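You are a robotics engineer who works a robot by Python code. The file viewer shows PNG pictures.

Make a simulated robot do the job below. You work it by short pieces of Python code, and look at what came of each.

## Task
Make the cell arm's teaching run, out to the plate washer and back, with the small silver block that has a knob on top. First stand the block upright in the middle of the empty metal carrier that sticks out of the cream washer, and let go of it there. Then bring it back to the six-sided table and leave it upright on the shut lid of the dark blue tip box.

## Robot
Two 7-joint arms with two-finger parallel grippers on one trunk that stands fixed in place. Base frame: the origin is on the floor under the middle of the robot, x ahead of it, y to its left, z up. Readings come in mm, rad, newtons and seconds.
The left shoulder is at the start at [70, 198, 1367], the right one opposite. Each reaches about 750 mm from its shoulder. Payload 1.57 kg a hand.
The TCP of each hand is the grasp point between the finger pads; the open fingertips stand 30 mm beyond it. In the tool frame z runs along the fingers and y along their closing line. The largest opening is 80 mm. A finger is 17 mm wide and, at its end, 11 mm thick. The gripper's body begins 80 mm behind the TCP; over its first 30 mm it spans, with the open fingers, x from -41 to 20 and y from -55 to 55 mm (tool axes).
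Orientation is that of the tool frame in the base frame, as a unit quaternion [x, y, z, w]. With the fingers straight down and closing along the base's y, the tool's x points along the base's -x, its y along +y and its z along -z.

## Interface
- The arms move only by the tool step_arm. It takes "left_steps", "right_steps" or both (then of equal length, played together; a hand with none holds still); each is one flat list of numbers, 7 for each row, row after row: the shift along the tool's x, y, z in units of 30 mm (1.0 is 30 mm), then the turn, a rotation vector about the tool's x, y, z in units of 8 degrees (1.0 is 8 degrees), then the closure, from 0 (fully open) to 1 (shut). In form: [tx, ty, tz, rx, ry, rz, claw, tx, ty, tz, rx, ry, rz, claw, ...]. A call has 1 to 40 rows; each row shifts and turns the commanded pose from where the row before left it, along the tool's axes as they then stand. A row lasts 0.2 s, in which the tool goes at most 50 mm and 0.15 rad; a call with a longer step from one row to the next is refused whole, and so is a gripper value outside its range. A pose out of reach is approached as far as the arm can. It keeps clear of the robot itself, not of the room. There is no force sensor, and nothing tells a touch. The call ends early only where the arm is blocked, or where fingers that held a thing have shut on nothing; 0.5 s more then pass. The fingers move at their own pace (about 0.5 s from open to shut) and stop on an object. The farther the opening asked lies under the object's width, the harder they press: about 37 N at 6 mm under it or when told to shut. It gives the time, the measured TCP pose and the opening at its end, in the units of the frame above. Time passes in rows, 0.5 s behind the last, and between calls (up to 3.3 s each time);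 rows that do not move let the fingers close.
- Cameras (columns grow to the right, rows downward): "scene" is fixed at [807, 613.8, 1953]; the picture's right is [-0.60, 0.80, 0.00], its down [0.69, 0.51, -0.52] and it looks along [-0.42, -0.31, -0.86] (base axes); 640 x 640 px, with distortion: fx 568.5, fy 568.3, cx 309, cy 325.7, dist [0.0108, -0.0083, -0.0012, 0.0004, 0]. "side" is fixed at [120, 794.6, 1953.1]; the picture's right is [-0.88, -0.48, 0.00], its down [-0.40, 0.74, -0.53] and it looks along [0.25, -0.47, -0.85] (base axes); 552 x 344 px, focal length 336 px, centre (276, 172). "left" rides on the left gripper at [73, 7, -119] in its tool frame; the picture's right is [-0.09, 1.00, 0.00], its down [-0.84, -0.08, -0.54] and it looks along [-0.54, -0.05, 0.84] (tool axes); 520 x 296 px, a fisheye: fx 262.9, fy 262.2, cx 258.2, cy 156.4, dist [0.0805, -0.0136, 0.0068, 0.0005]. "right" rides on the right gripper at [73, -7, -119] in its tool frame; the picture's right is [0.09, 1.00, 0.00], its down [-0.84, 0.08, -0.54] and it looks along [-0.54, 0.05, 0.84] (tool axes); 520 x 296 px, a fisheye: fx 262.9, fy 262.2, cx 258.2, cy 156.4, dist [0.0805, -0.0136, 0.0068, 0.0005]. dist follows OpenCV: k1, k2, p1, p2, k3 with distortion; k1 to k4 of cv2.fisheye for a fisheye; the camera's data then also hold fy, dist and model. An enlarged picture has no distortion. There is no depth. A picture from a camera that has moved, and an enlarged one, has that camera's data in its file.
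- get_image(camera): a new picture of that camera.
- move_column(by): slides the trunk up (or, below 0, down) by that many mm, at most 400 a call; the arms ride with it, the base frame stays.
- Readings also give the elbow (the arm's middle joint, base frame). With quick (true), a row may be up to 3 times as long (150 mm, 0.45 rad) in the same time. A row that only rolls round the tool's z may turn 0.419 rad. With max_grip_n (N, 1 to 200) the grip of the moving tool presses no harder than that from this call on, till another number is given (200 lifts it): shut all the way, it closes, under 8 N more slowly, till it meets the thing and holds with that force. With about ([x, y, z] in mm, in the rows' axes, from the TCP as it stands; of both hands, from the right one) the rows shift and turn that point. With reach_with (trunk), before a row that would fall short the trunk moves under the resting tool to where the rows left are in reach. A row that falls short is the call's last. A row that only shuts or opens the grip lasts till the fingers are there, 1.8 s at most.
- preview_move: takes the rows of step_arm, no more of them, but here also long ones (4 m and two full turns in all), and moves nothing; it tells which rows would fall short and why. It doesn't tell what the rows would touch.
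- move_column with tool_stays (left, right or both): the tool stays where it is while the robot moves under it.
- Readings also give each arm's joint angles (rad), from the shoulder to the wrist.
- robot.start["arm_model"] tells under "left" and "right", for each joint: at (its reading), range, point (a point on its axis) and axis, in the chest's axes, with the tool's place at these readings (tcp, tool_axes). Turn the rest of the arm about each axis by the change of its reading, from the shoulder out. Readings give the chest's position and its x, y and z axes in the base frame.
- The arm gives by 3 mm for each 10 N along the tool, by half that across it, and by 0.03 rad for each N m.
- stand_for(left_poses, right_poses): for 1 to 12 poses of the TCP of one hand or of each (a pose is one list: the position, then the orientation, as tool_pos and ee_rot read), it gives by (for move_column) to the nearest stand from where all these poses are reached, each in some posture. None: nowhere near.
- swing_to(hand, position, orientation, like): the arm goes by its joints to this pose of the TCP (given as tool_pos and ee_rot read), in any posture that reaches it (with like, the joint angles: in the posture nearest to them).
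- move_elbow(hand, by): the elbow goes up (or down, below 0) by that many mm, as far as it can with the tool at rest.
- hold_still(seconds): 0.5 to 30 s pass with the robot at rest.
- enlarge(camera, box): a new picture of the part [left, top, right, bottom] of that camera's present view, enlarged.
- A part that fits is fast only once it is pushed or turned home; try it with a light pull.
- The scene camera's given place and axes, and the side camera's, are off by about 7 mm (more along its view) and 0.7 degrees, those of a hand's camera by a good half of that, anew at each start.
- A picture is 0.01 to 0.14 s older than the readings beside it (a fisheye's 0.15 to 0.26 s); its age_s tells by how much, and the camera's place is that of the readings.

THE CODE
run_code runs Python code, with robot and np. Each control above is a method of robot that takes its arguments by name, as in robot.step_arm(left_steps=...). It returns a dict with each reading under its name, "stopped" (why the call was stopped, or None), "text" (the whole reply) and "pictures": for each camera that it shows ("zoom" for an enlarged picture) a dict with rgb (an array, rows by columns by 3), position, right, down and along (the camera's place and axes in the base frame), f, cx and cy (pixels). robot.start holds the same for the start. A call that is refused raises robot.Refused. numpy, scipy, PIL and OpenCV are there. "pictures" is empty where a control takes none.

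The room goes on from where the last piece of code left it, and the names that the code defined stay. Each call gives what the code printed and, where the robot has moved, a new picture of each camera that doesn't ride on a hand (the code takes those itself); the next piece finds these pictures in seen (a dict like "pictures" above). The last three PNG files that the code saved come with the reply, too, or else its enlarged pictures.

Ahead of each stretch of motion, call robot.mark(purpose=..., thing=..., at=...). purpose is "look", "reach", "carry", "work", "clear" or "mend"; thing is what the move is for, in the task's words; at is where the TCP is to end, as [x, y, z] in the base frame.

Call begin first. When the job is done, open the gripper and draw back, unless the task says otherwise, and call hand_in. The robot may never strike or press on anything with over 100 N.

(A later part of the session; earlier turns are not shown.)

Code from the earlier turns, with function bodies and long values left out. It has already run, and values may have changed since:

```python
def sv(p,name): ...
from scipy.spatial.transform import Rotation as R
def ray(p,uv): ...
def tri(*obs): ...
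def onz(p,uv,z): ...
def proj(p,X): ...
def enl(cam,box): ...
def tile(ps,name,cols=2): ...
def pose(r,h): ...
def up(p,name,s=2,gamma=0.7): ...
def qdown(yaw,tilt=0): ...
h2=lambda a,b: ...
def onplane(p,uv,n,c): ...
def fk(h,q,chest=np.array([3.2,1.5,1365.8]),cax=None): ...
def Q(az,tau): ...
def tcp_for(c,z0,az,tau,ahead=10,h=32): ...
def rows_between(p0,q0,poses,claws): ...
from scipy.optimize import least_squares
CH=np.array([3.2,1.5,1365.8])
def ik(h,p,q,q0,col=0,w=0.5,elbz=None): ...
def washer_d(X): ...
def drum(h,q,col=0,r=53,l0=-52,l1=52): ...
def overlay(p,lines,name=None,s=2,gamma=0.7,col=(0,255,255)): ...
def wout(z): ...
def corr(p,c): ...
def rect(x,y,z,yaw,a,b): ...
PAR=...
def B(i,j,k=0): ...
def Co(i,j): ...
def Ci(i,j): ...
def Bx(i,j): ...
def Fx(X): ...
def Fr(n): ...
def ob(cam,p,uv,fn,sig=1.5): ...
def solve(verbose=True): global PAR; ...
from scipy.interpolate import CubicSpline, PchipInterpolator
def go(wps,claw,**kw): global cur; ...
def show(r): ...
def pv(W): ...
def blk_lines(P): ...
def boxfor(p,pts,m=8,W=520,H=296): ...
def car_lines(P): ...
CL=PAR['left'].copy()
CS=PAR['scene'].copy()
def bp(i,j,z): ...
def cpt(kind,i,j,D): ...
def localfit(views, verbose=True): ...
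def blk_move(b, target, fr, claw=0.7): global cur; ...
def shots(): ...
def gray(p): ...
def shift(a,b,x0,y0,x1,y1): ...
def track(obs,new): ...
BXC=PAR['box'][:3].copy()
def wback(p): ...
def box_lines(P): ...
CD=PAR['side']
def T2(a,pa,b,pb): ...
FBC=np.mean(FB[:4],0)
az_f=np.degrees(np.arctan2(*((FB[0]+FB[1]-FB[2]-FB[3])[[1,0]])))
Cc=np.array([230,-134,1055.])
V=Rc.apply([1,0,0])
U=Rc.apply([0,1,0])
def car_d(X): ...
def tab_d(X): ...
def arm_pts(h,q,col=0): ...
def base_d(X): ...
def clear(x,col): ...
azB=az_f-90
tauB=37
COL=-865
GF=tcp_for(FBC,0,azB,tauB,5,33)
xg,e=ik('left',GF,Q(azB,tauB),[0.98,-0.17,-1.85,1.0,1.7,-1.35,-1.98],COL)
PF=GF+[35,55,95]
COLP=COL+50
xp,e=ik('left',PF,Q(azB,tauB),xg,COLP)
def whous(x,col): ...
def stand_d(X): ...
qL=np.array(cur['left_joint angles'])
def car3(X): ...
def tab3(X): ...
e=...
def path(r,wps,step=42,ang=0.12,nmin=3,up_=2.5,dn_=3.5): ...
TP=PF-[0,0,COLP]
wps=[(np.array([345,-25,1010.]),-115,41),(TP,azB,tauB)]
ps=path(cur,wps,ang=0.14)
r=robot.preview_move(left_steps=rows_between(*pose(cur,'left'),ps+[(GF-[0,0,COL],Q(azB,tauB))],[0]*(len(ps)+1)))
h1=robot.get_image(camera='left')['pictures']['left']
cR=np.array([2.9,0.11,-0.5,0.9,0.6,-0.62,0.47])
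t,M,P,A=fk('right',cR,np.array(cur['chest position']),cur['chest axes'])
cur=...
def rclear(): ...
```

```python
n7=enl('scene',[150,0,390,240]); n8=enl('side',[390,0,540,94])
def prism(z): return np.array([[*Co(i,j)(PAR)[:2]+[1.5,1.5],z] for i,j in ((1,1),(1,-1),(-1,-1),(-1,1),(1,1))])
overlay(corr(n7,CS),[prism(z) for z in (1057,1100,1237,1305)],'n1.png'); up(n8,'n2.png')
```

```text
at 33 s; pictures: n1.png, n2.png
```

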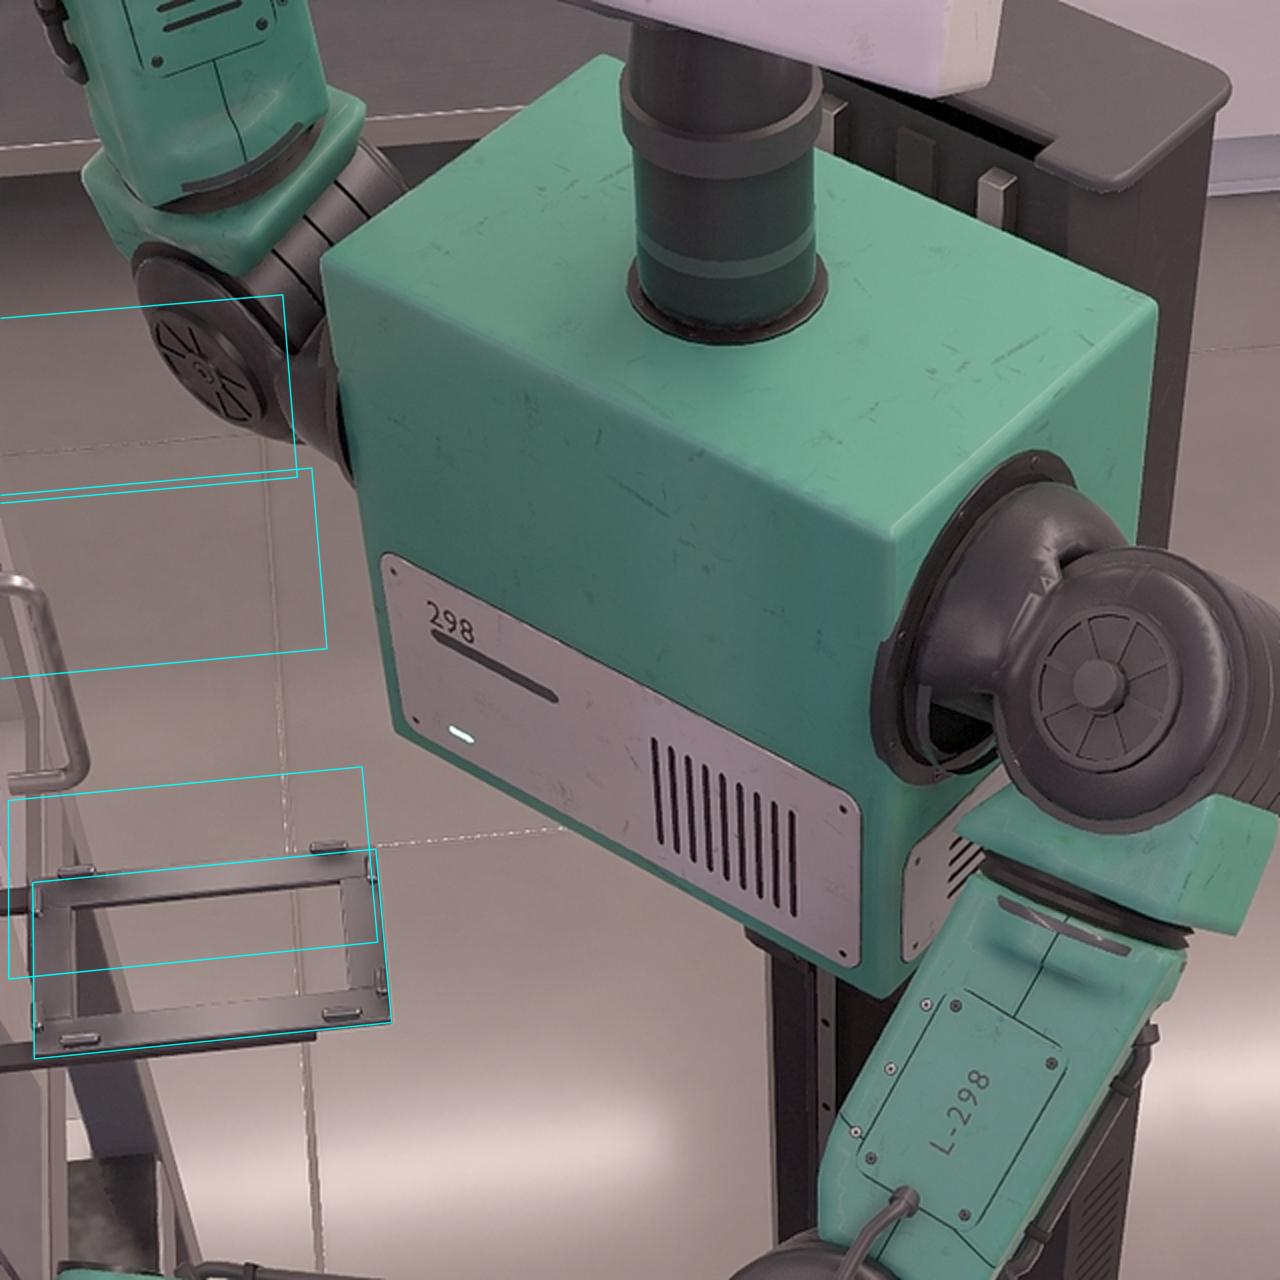

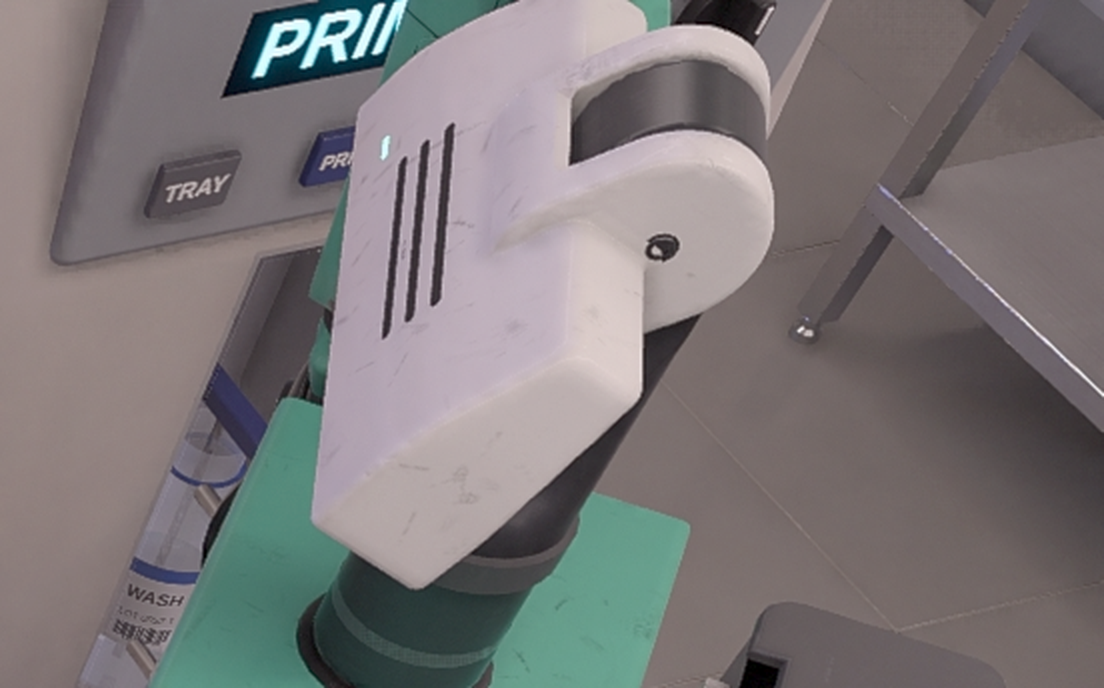

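```python
hd=[onplane(corr(n8,CD),h2(313,520),[0,1,0],85),onplane(corr(n8,CD),h2(358,108),[0,1,0],-85)]; print(hd)
print('chest FR',T2(h2(323,257),n7,h2(283,398),n8))
if max(h[0] for h in hd)<150:
    robot.mark(purpose='mend',thing='small silver block that fell to the floor',at=[float(x) for x in GF])
    cur=robot.move_column(by=-330); print(cur['text']); rclear()
    n7=enl('scene',[110,30,390,310]); overlay(corr(n7,CS),[prism(z) for z in (1057,1155)],'n1.png');
```

```text
[array([  99.56,   85.  , 1414.64]), array([ 141.86,  -85.  , 1445.92])]
chest FR (array([ 123.65, -120.48, 1306.82]), [0.1, 0.1])
time: 37.5
left_tool_pos: [303.0, -36.8, 484.7]
left_ee_rot: [0.948, 0.021, -0.317, 0.007]
left_grip_width: 80.0
left_joint angles: [0.745, 0.08, -1.286, 1.288, 1.328, -1.749, -1.946]
left_elbow: [245.6, 194.2, 725.1]
right_tool_pos: [-3.7, -119.3, 1617.8]
right_ee_rot: [-0.163, 0.081, 0.219, 0.958]
right_grip_width: 79.9
right_joint angles: [2.916, 0.098, -0.476, 0.873, 0.604, -0.623, 0.44]
right_elbow: [100.3, -213.2, 1157.8]
trunk travel left (down, up): [-480.0, 460.0]
chest position: [1.0, -0.1, 905.8]
chest axes: [[1.0, 0.0, -0.0013], [0.0, 1.0, 0.0006], [0.0013, -0.0006, 1.0]]
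{'upper': (166, 93), 'elbow': (166, 93), 'fore': (196, 100), 'wrist': (267, 181), 'hand': (267, 147), 'cam': (254, 83)} drum 37
at 37 s; pictures: scene, side, n1.png
```

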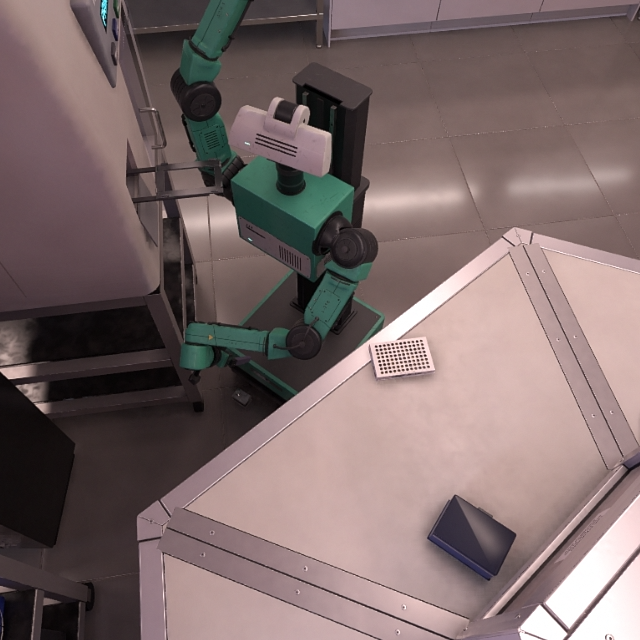

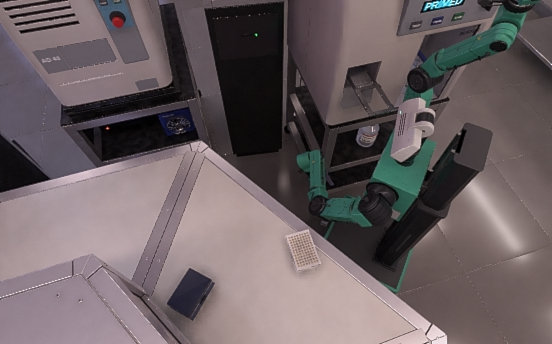

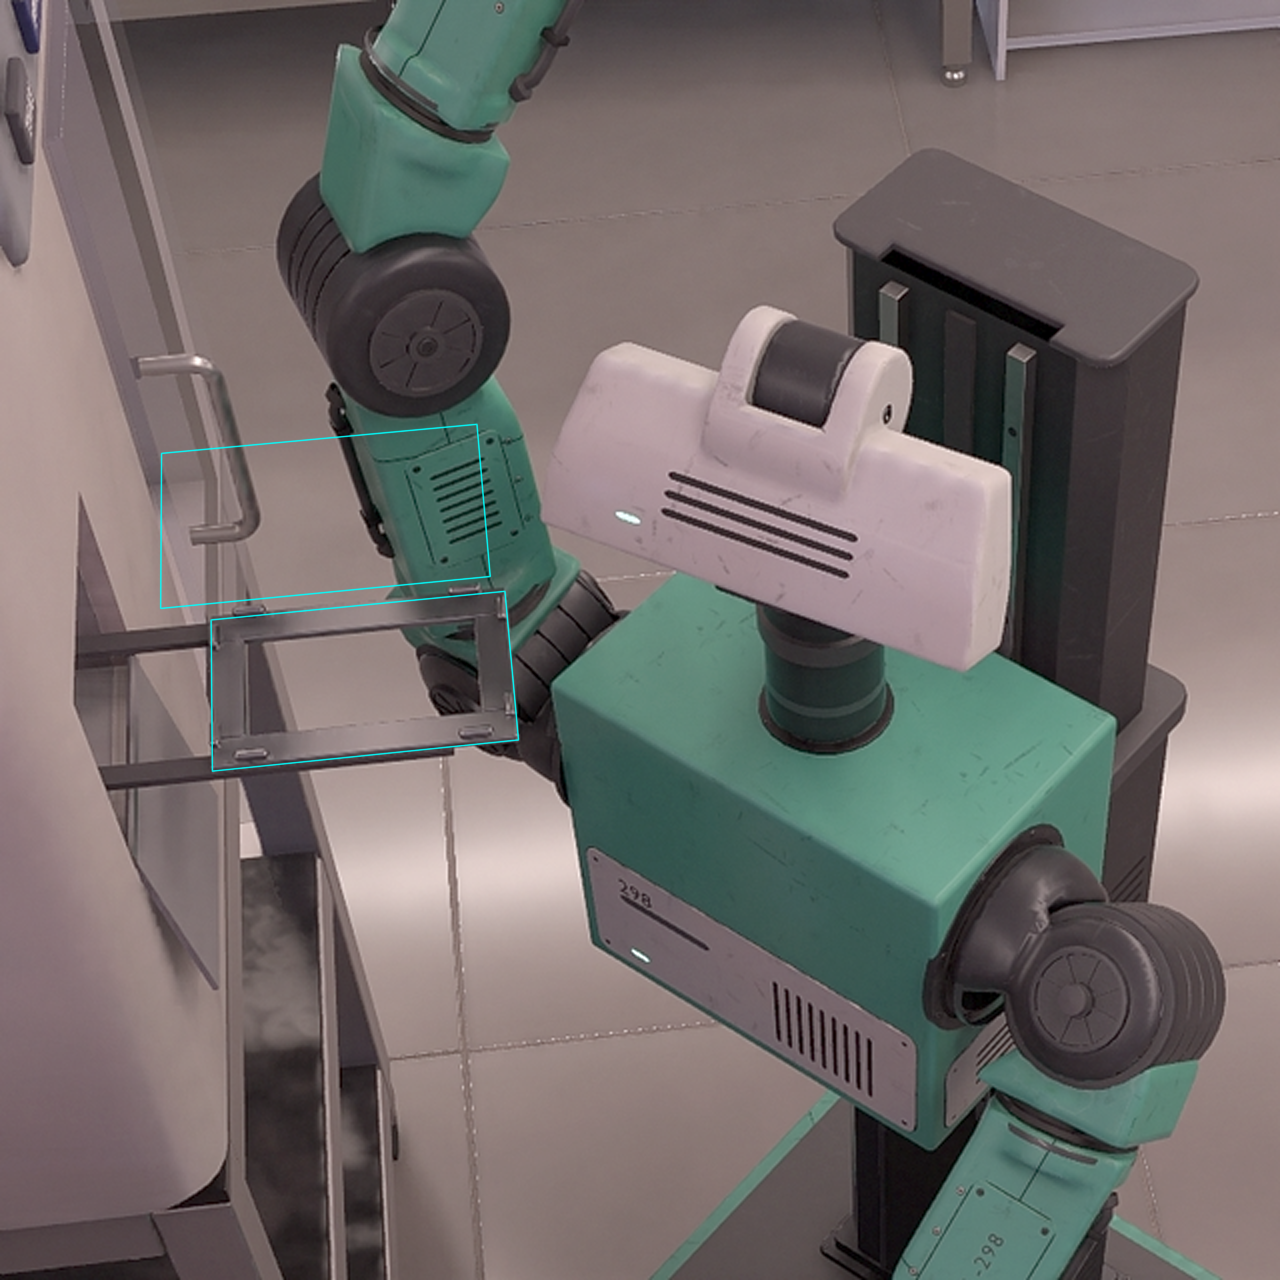

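```python
n9=enl('side',[350,75,470,170]); up(n9,'n2.png')
n8s=dict(n8); n8s['position']=n8['position']+[0,0,-330.7]
X=T2(h2(541,518),n7,h2(358,108),n8s); print(X,car_d(X[0]), 2*proj(corr(n9,CD),X[0]))
print(T2(h2(966,665),n7,h2(313,520),n8s))
```

```text
(array([ 141.61,  -91.36, 1112.32]), [0.8, 0.8]) [21.71] [[468.61 219.13]]
(array([ 100.3 ,  121.53, 1113.1 ]), [1.2, 1.2])
at 37 s; pictures: n2.png
```

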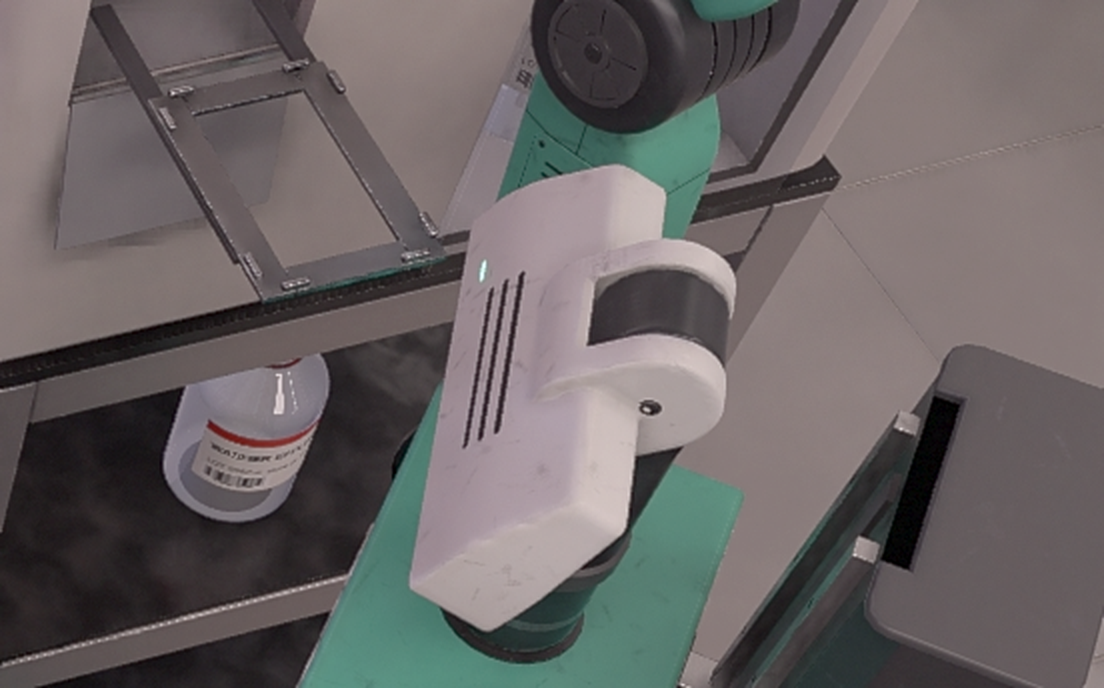

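```python
x=np.array(cur['left_joint angles']); print(clear(x,-850))
xg2,e=ik('left',GF,Q(azB,tauB),x,-850); print(xg2,e,clear(xg2,-850),stand_d(whous(xg2,-850)).min())
if clear(x,-850)[0]>25:
    cur=robot.move_column(by=-390); print(cur['text'])
    h1=robot.get_image(camera='left')['pictures']['left']; up(h1,'g1.png',gamma=0.6)
    n1b=enl('scene',[170,320,310,460]); up(n1b,'n1.png',gamma=0.5)
    n2b=enl('side',[275,170,385,240]); up(n2b,'n2.png',gamma=0.5)
```

```text
(31, 86, 82, 111, np.float64(0.26))
[ 0.7  -0.2  -1.42  0.88  1.29 -1.55 -2.05] 0.002528716183298579 (11, 32, 156, 49, np.float64(0.21)) 16.759047795442484
time: 42.8
left_tool_pos: [302.3, -36.7, 93.6]
left_ee_rot: [0.948, 0.021, -0.317, 0.007]
left_grip_width: 80.0
left_joint angles: [0.745, 0.079, -1.288, 1.285, 1.328, -1.745, -1.948]
left_elbow: [245.6, 192.4, 340.0]
right_tool_pos: [-5.3, -119.4, 1228.7]
right_ee_rot: [-0.164, 0.082, 0.22, 0.958]
right_grip_width: 79.9
right_joint angles: [2.916, 0.098, -0.476, 0.874, 0.602, -0.625, 0.442]
right_elbow: [101.6, -208.3, 765.9]
trunk travel left (down, up): [-90.0, 850.0]
chest position: [1.3, -0.4, 518.3]
chest axes: [[1.0, 0.0, -0.0013], [0.0, 1.0, 0.0005], [0.0013, -0.0005, 1.0]]
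at 43 s; pictures: scene, side, g1.png, n1.png, n2.png
```

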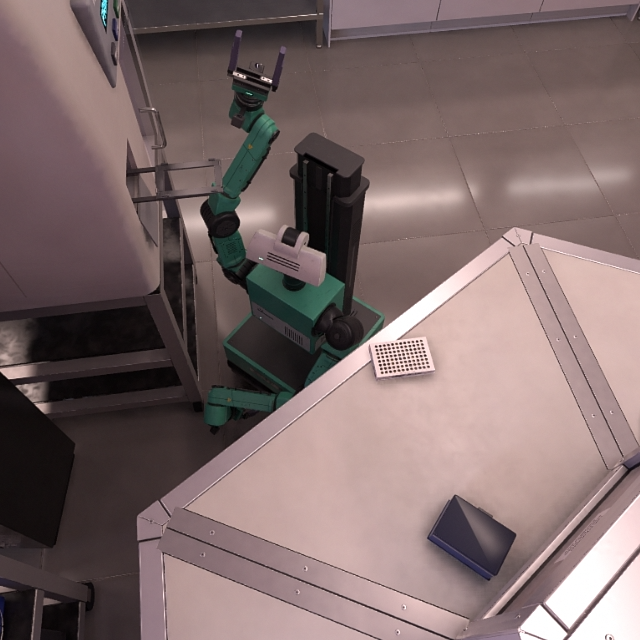

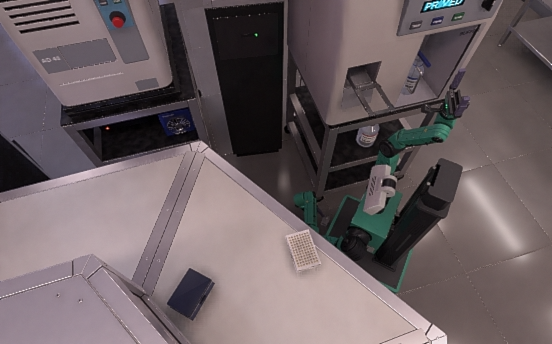

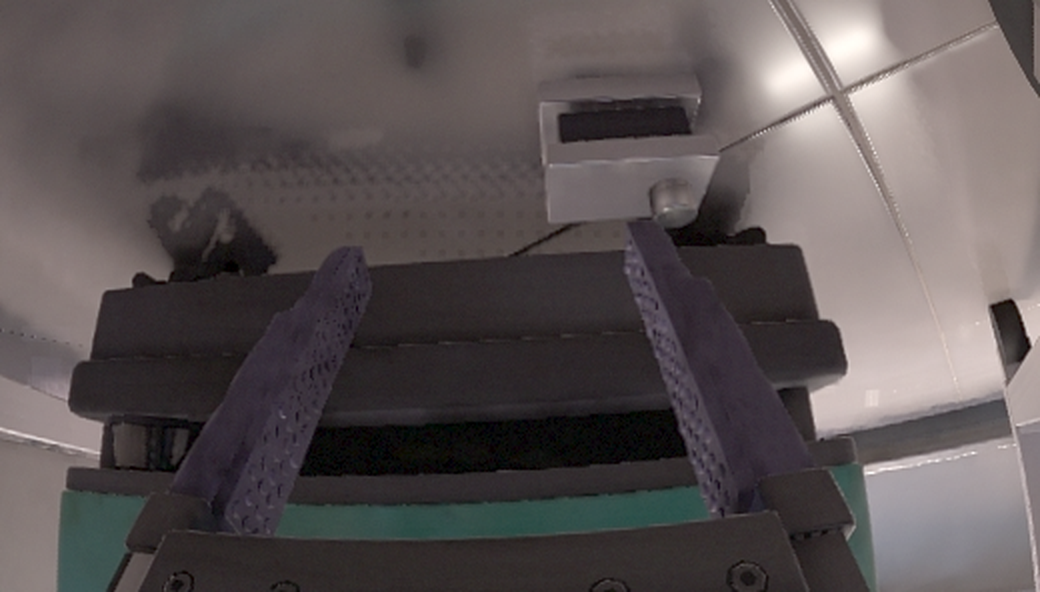

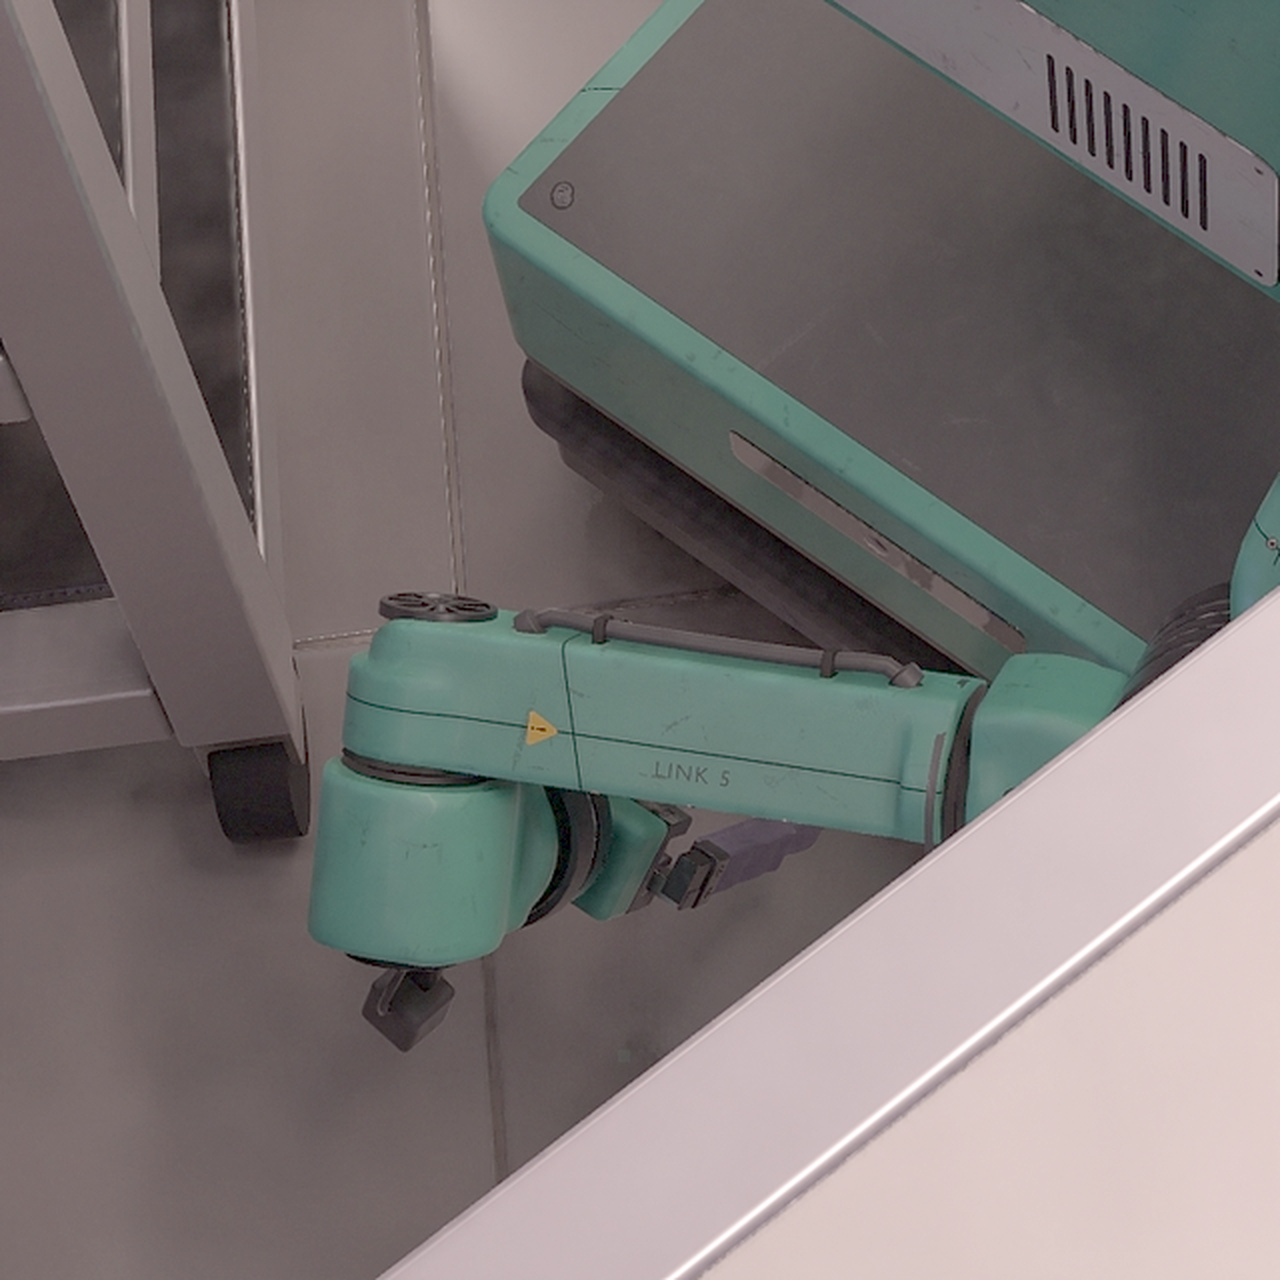

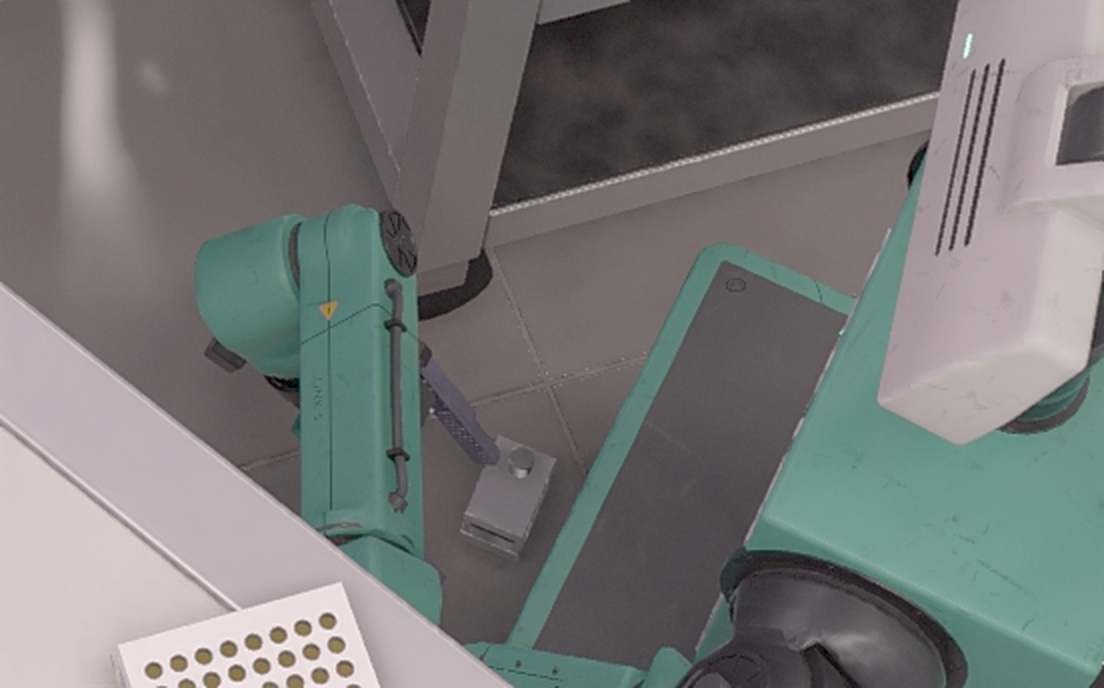

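```python
h3=enl('left',[260,22,368,130]); 
Pf=dict(blk=np.array([FBC[0],FBC[1],39.4,az_f,58.8,38.8,38.8]))
up(h3,'g2.png',gamma=0.55); print(2*proj(corr(h3,CL),np.vstack([l[:4] for l in blk_lines(Pf)[:2]])))
leg=[np.array([[376,-167,z] for z in (50,760)])]
tile([overlay(corr(n1b,CS),leg,s=1,gamma=0.5),overlay(corr(n2b,CD),leg,s=1,gamma=0.5)],'o1.png')
wps=[(GF+[14,1,45],azB,tauB),(GF,azB,tauB)]
ps=path(cur,wps,step=22)
print(robot.preview_move(left_steps=rows_between(*pose(cur,'left'),ps,[0]*len(ps)))['text'])
x=np.array(cur['left_joint angles']); p,q=pose(cur,'left')
for dz in (0,20,40,60,80):
    x1,e=ik('left',p,q,x,-848,w=0.05,elbz=340+dz); x2,e2=ik('left',GF,Q(azB,tauB),x1,-848)
    print(dz,x1,clear(x1,-848)[:3],x2,clear(x2,-848),stand_d(whous(x2,-848)).min().round())
```

```text
[[898.27 637.66]
 [773.46 881.84]
 [165.18 931.28]
 [163.09 701.61]
 [811.58 259.72]
 [708.3  550.67]
 [136.75 601.84]
 [129.4  325.51]]
every row is in reach
0 [ 0.75  0.08 -1.3   1.27  1.34 -1.73 -1.96] (34, 86, 82) [ 0.7  -0.2  -1.42  0.86  1.29 -1.55 -2.06] (13, 32, 159, 49, np.float64(0.2)) 16.0
20 [ 0.88  0.11 -1.47  1.28  1.51 -1.62 -1.94] (66, 87, 78) [ 0.78 -0.19 -1.57  0.87  1.46 -1.47 -2.04] (34, 33, 159, 49, np.float64(0.21)) 18.0
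40 [ 1.    0.11 -1.63  1.28  1.66 -1.52 -1.94] (88, 86, 81) [ 0.85 -0.19 -1.7   0.87  1.6  -1.41 -2.03] (47, 33, 164, 49, np.float64(0.21)) 18.0
60 [ 1.1   0.09 -1.77  1.27  1.81 -1.43 -1.96] (92, 86, 82) [ 0.92 -0.21 -1.82  0.87  1.74 -1.35 -2.04] (57, 32, 162, 49, np.float64(0.19)) 17.0
80 [ 1.21  0.05 -1.91  1.26  1.96 -1.34 -1.99] (92, 84, 83) [ 0.98 -0.24 -1.94  0.86  1.89 -1.3  -2.06] (57, 31, 161, 49, np.float64(0.16)) 16.0
at 43 s; pictures: scene, side, g2.png, o1.png
```

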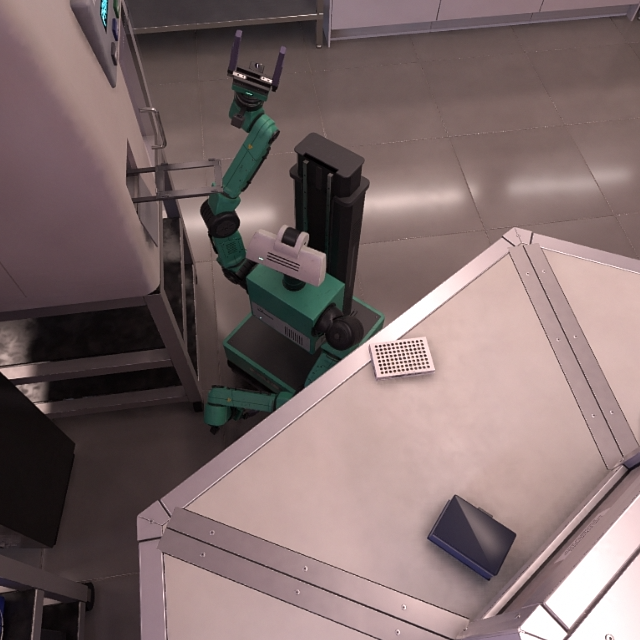

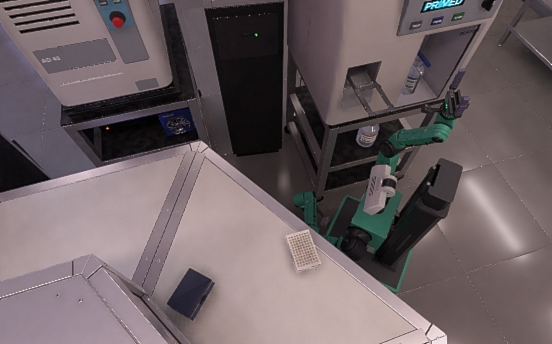

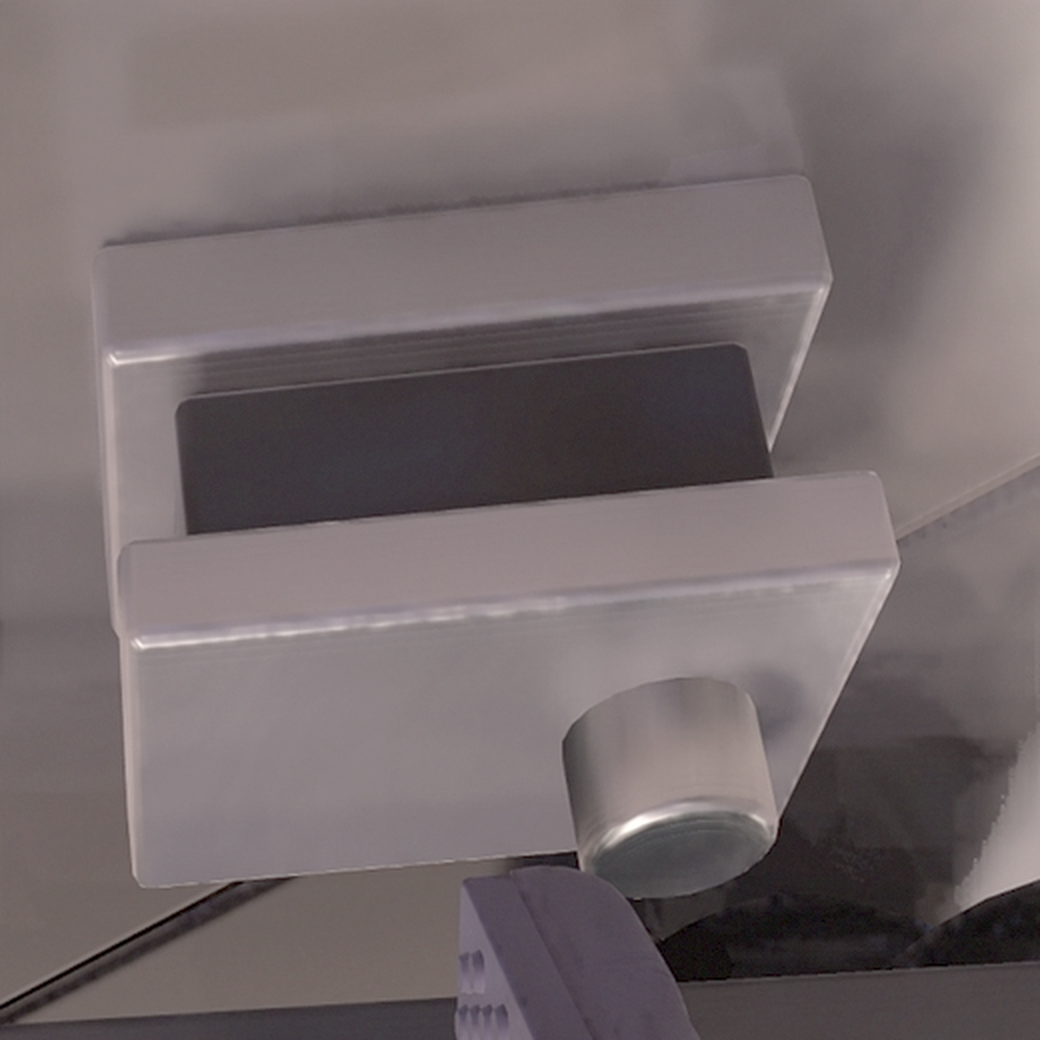

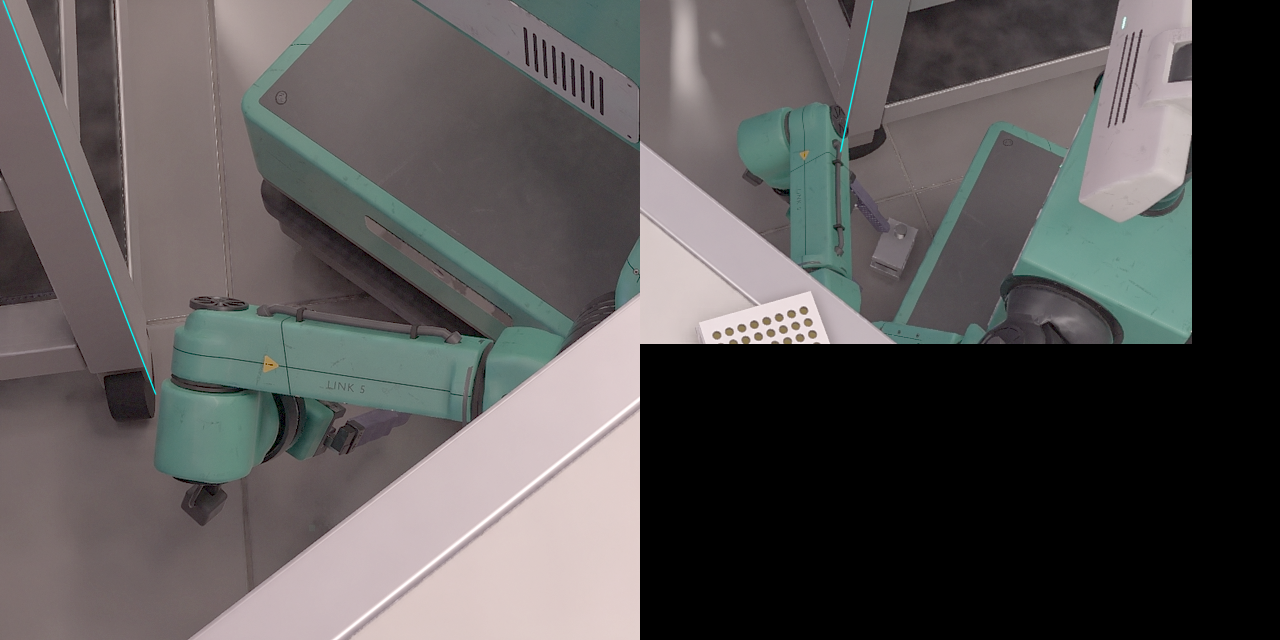

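```python
def fitblk(obs,x0,tilt=False):
    def f(x):
        q=R.from_euler('ZYX',x[3:6],degrees=True)
        return np.concatenate([2*proj(corr(p,CL),x[:3]+q.apply(l))[0]-uv for p,uv,l in obs]+[x[4:6]*(0.5 if tilt else 10)])
    s=least_squares(f,np.r_[x0,0,0]); print(s.x,np.abs(s.fun).max()); return s.x
fb=fitblk([(h3,(896,567),bp(1,1,39.4)),(h3,(133,642),bp(-1,1,39.4)),(h3,(138,885),bp(-1,-1,39.4)),(h3,(806,178),bp(1,1,.6)),(h3,(100,248),bp(-1,1,.6)),(h3,(827,281),bp(1,1,11.4)),(h3,(111,356),bp(-1,1,11.4))],[*FBC,az_f])
azB=fb[3]-90; GF=tcp_for(fb,fb[2],azB,tauB,5,34); print(GF)
x2,e2=ik('left',GF,Q(azB,tauB),cur['left_joint angles'],-848); print(x2,clear(x2,-848),stand_d(whous(x2,-848)).min())
wps=[(GF+[15,1,42],azB,tauB),(GF,azB,tauB)]
ps=path(cur,wps,step=22); print(np.array([a for a,b in ps]))
print(robot.preview_move(left_steps=rows_between(*pose(cur,'left'),ps,[0]*len(ps)))['text'])
```

```text
[269.4  -87.98  -1.12 -87.11   0.16   0.23] 3.9841857815918047
[274.4  -87.73  32.88]
[ 0.71 -0.22 -1.4   0.81  1.29 -1.55 -2.09] (16, 31, 162, 49, np.float64(0.18)) 10.152345529987699
[[301.19 -44.96  93.24]
 [298.57 -61.23  90.66]
 [293.95 -80.06  83.24]
 [285.76 -87.19  66.78]
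 [279.83 -87.61  49.92]
 [276.19 -87.71  38.56]
 [274.4  -87.73  32.88]]
every row is in reach
at 43 s; pictures: scene, side
```

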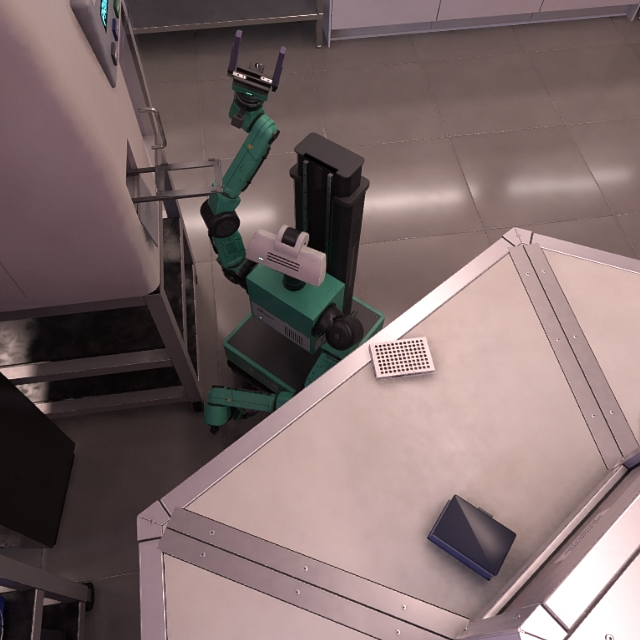

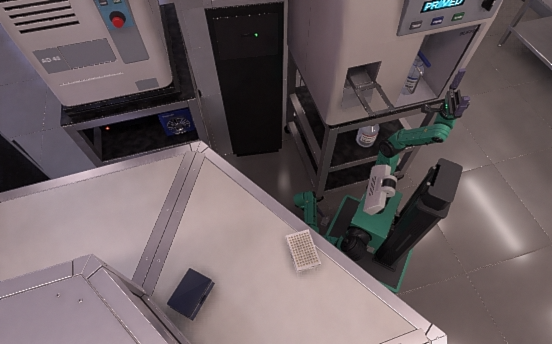

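```python
def whous_rings(x,chest,cax=None):
    t,M,P,A=fk('left',x,np.array(chest),cax); a=A[5]; b=np.cross(a,[0,0,1]); b/=np.linalg.norm(b); c=np.cross(a,b); th=np.linspace(0,2*np.pi,30)[:,None]
    return [P[5]+l*a+r*(np.cos(th)*b+np.sin(th)*c) for l,r in ((-42,38),(30,38),(78,35),(88,24))]
x=np.array(cur['left_joint angles']); L=whous_rings(x,cur['chest position'],cur['chest axes'])
print(fk('left',x,np.array(cur['chest position']),cur['chest axes'])[0],cur['left_tool_pos'])
overlay(corr(n1b,CS),L+leg,'o1.png',gamma=0.5); overlay(corr(n2b,CD),L+leg,'o2.png',gamma=0.5)
wps=[(GF+[1,2,46],azB,tauB),(GF,azB,tauB)]
ps=path(cur,wps,step=22)
for p,q in ps:
    x,e=ik('left',p,q,x,-848); print(p,stand_d(np.vstack(whous_rings(x,CH+[0,0,-848]))).min().round(),clear(x,-848))
```

```text
[300.5  -38.84  96.53] [302.3, -36.7, 93.6]
[298.15 -44.25  93.4 ] 63.0 (33, 79, 87, 109, np.float64(0.29))
[289.89 -59.28  91.72] 50.0 (38, 66, 96, 108, np.float64(0.33))
[279.85 -77.54  86.42] 36.0 (39, 50, 111, 102, np.float64(0.38))
[274.9  -86.71  69.79] 28.0 (36, 40, 128, 86, np.float64(0.32))
[274.5  -87.51  51.35] 23.0 (36, 36, 143, 67, np.float64(0.27))
[274.41 -87.7   39.03] 19.0 (36, 33, 155, 55, np.float64(0.22))
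[274.4  -87.73  32.88] 16.0 (36, 32, 163, 49, np.float64(0.19))
at 43 s; pictures: o1.png, o2.png
```

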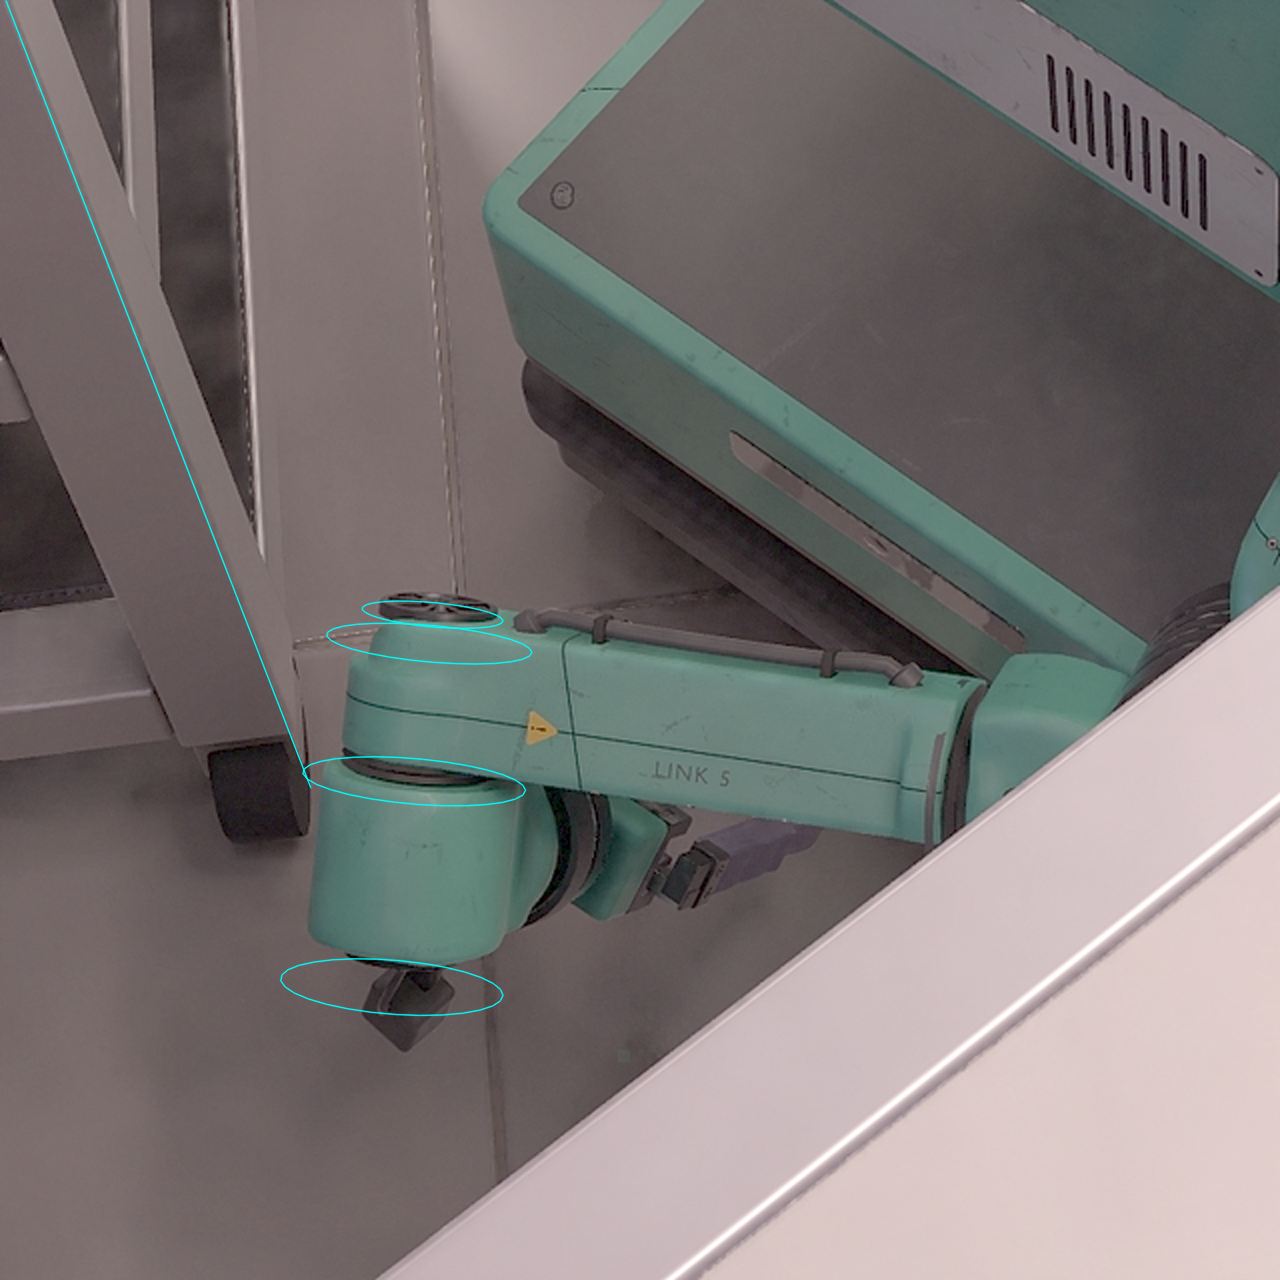

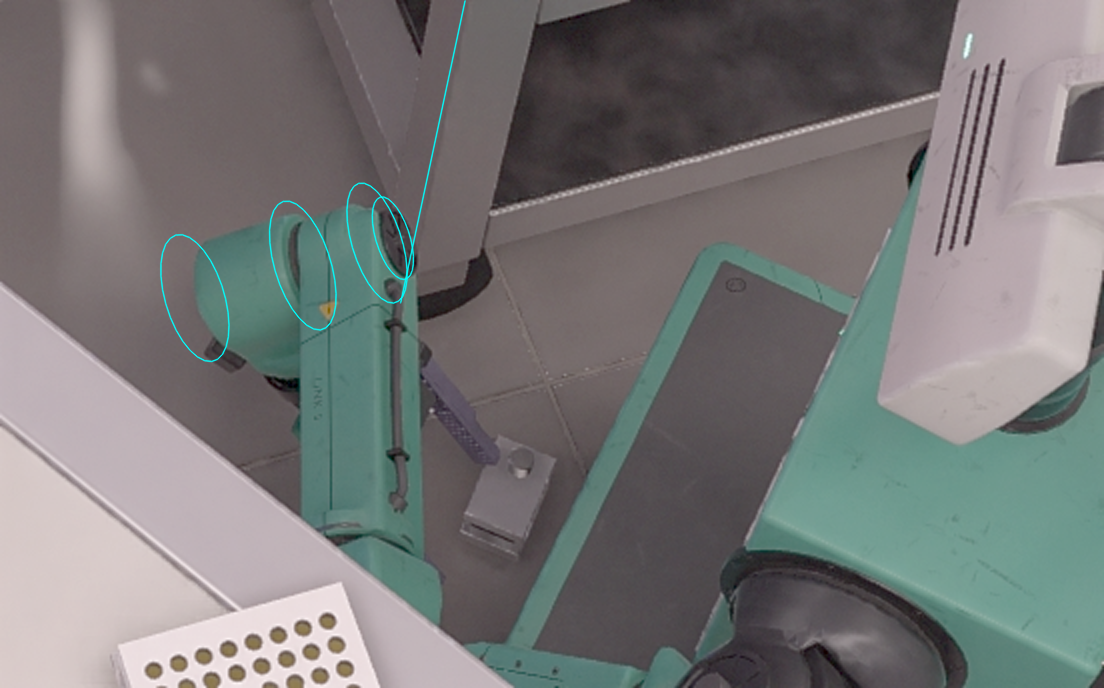

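```python
wps=[(GF+[1,2,49],azB,tauB),(GF,azB,tauB)]
ps=path(cur,wps,step=22); r=robot.preview_move(left_steps=rows_between(*pose(cur,'left'),ps,[0]*len(ps))); print(r['text'])
if r['text'].startswith('every'):
    robot.mark(purpose='mend',thing='small silver block that fell to the floor',at=[float(x) for x in GF])
    go(wps,0.0,step=22); rclear()
BOX2=[165,50,325,210]
h4=enl('left',BOX2); up(h4,'g2.png',gamma=0.55)
n1b=enl('scene',[180,340,290,450]); up(n1b,'n1.png',gamma=0.5)
n2b=enl('side',[285,180,365,235]); up(n2b,'n2.png',gamma=0.5)
```

```text
every row is in reach
7 rows; aim [274.4  -87.73  32.88]
None 45.2 [275.8 -88.7  33.1] az -176.89 tau 37.19 roll -0.08 w 80.0 [0.702, -0.223, -1.388, 0.812, 1.271, -1.56, -2.086] [227.5, 117.1, 340.3] [1.2, -0.6, 518.3] R [103.4, -210.4, 767.7]
{'upper': (165, 92), 'elbow': (165, 92), 'fore': (196, 100), 'wrist': (268, 181), 'hand': (268, 147), 'cam': (255, 83)} drum 37
at 45 s; pictures: scene, side, g2.png, n1.png, n2.png
```

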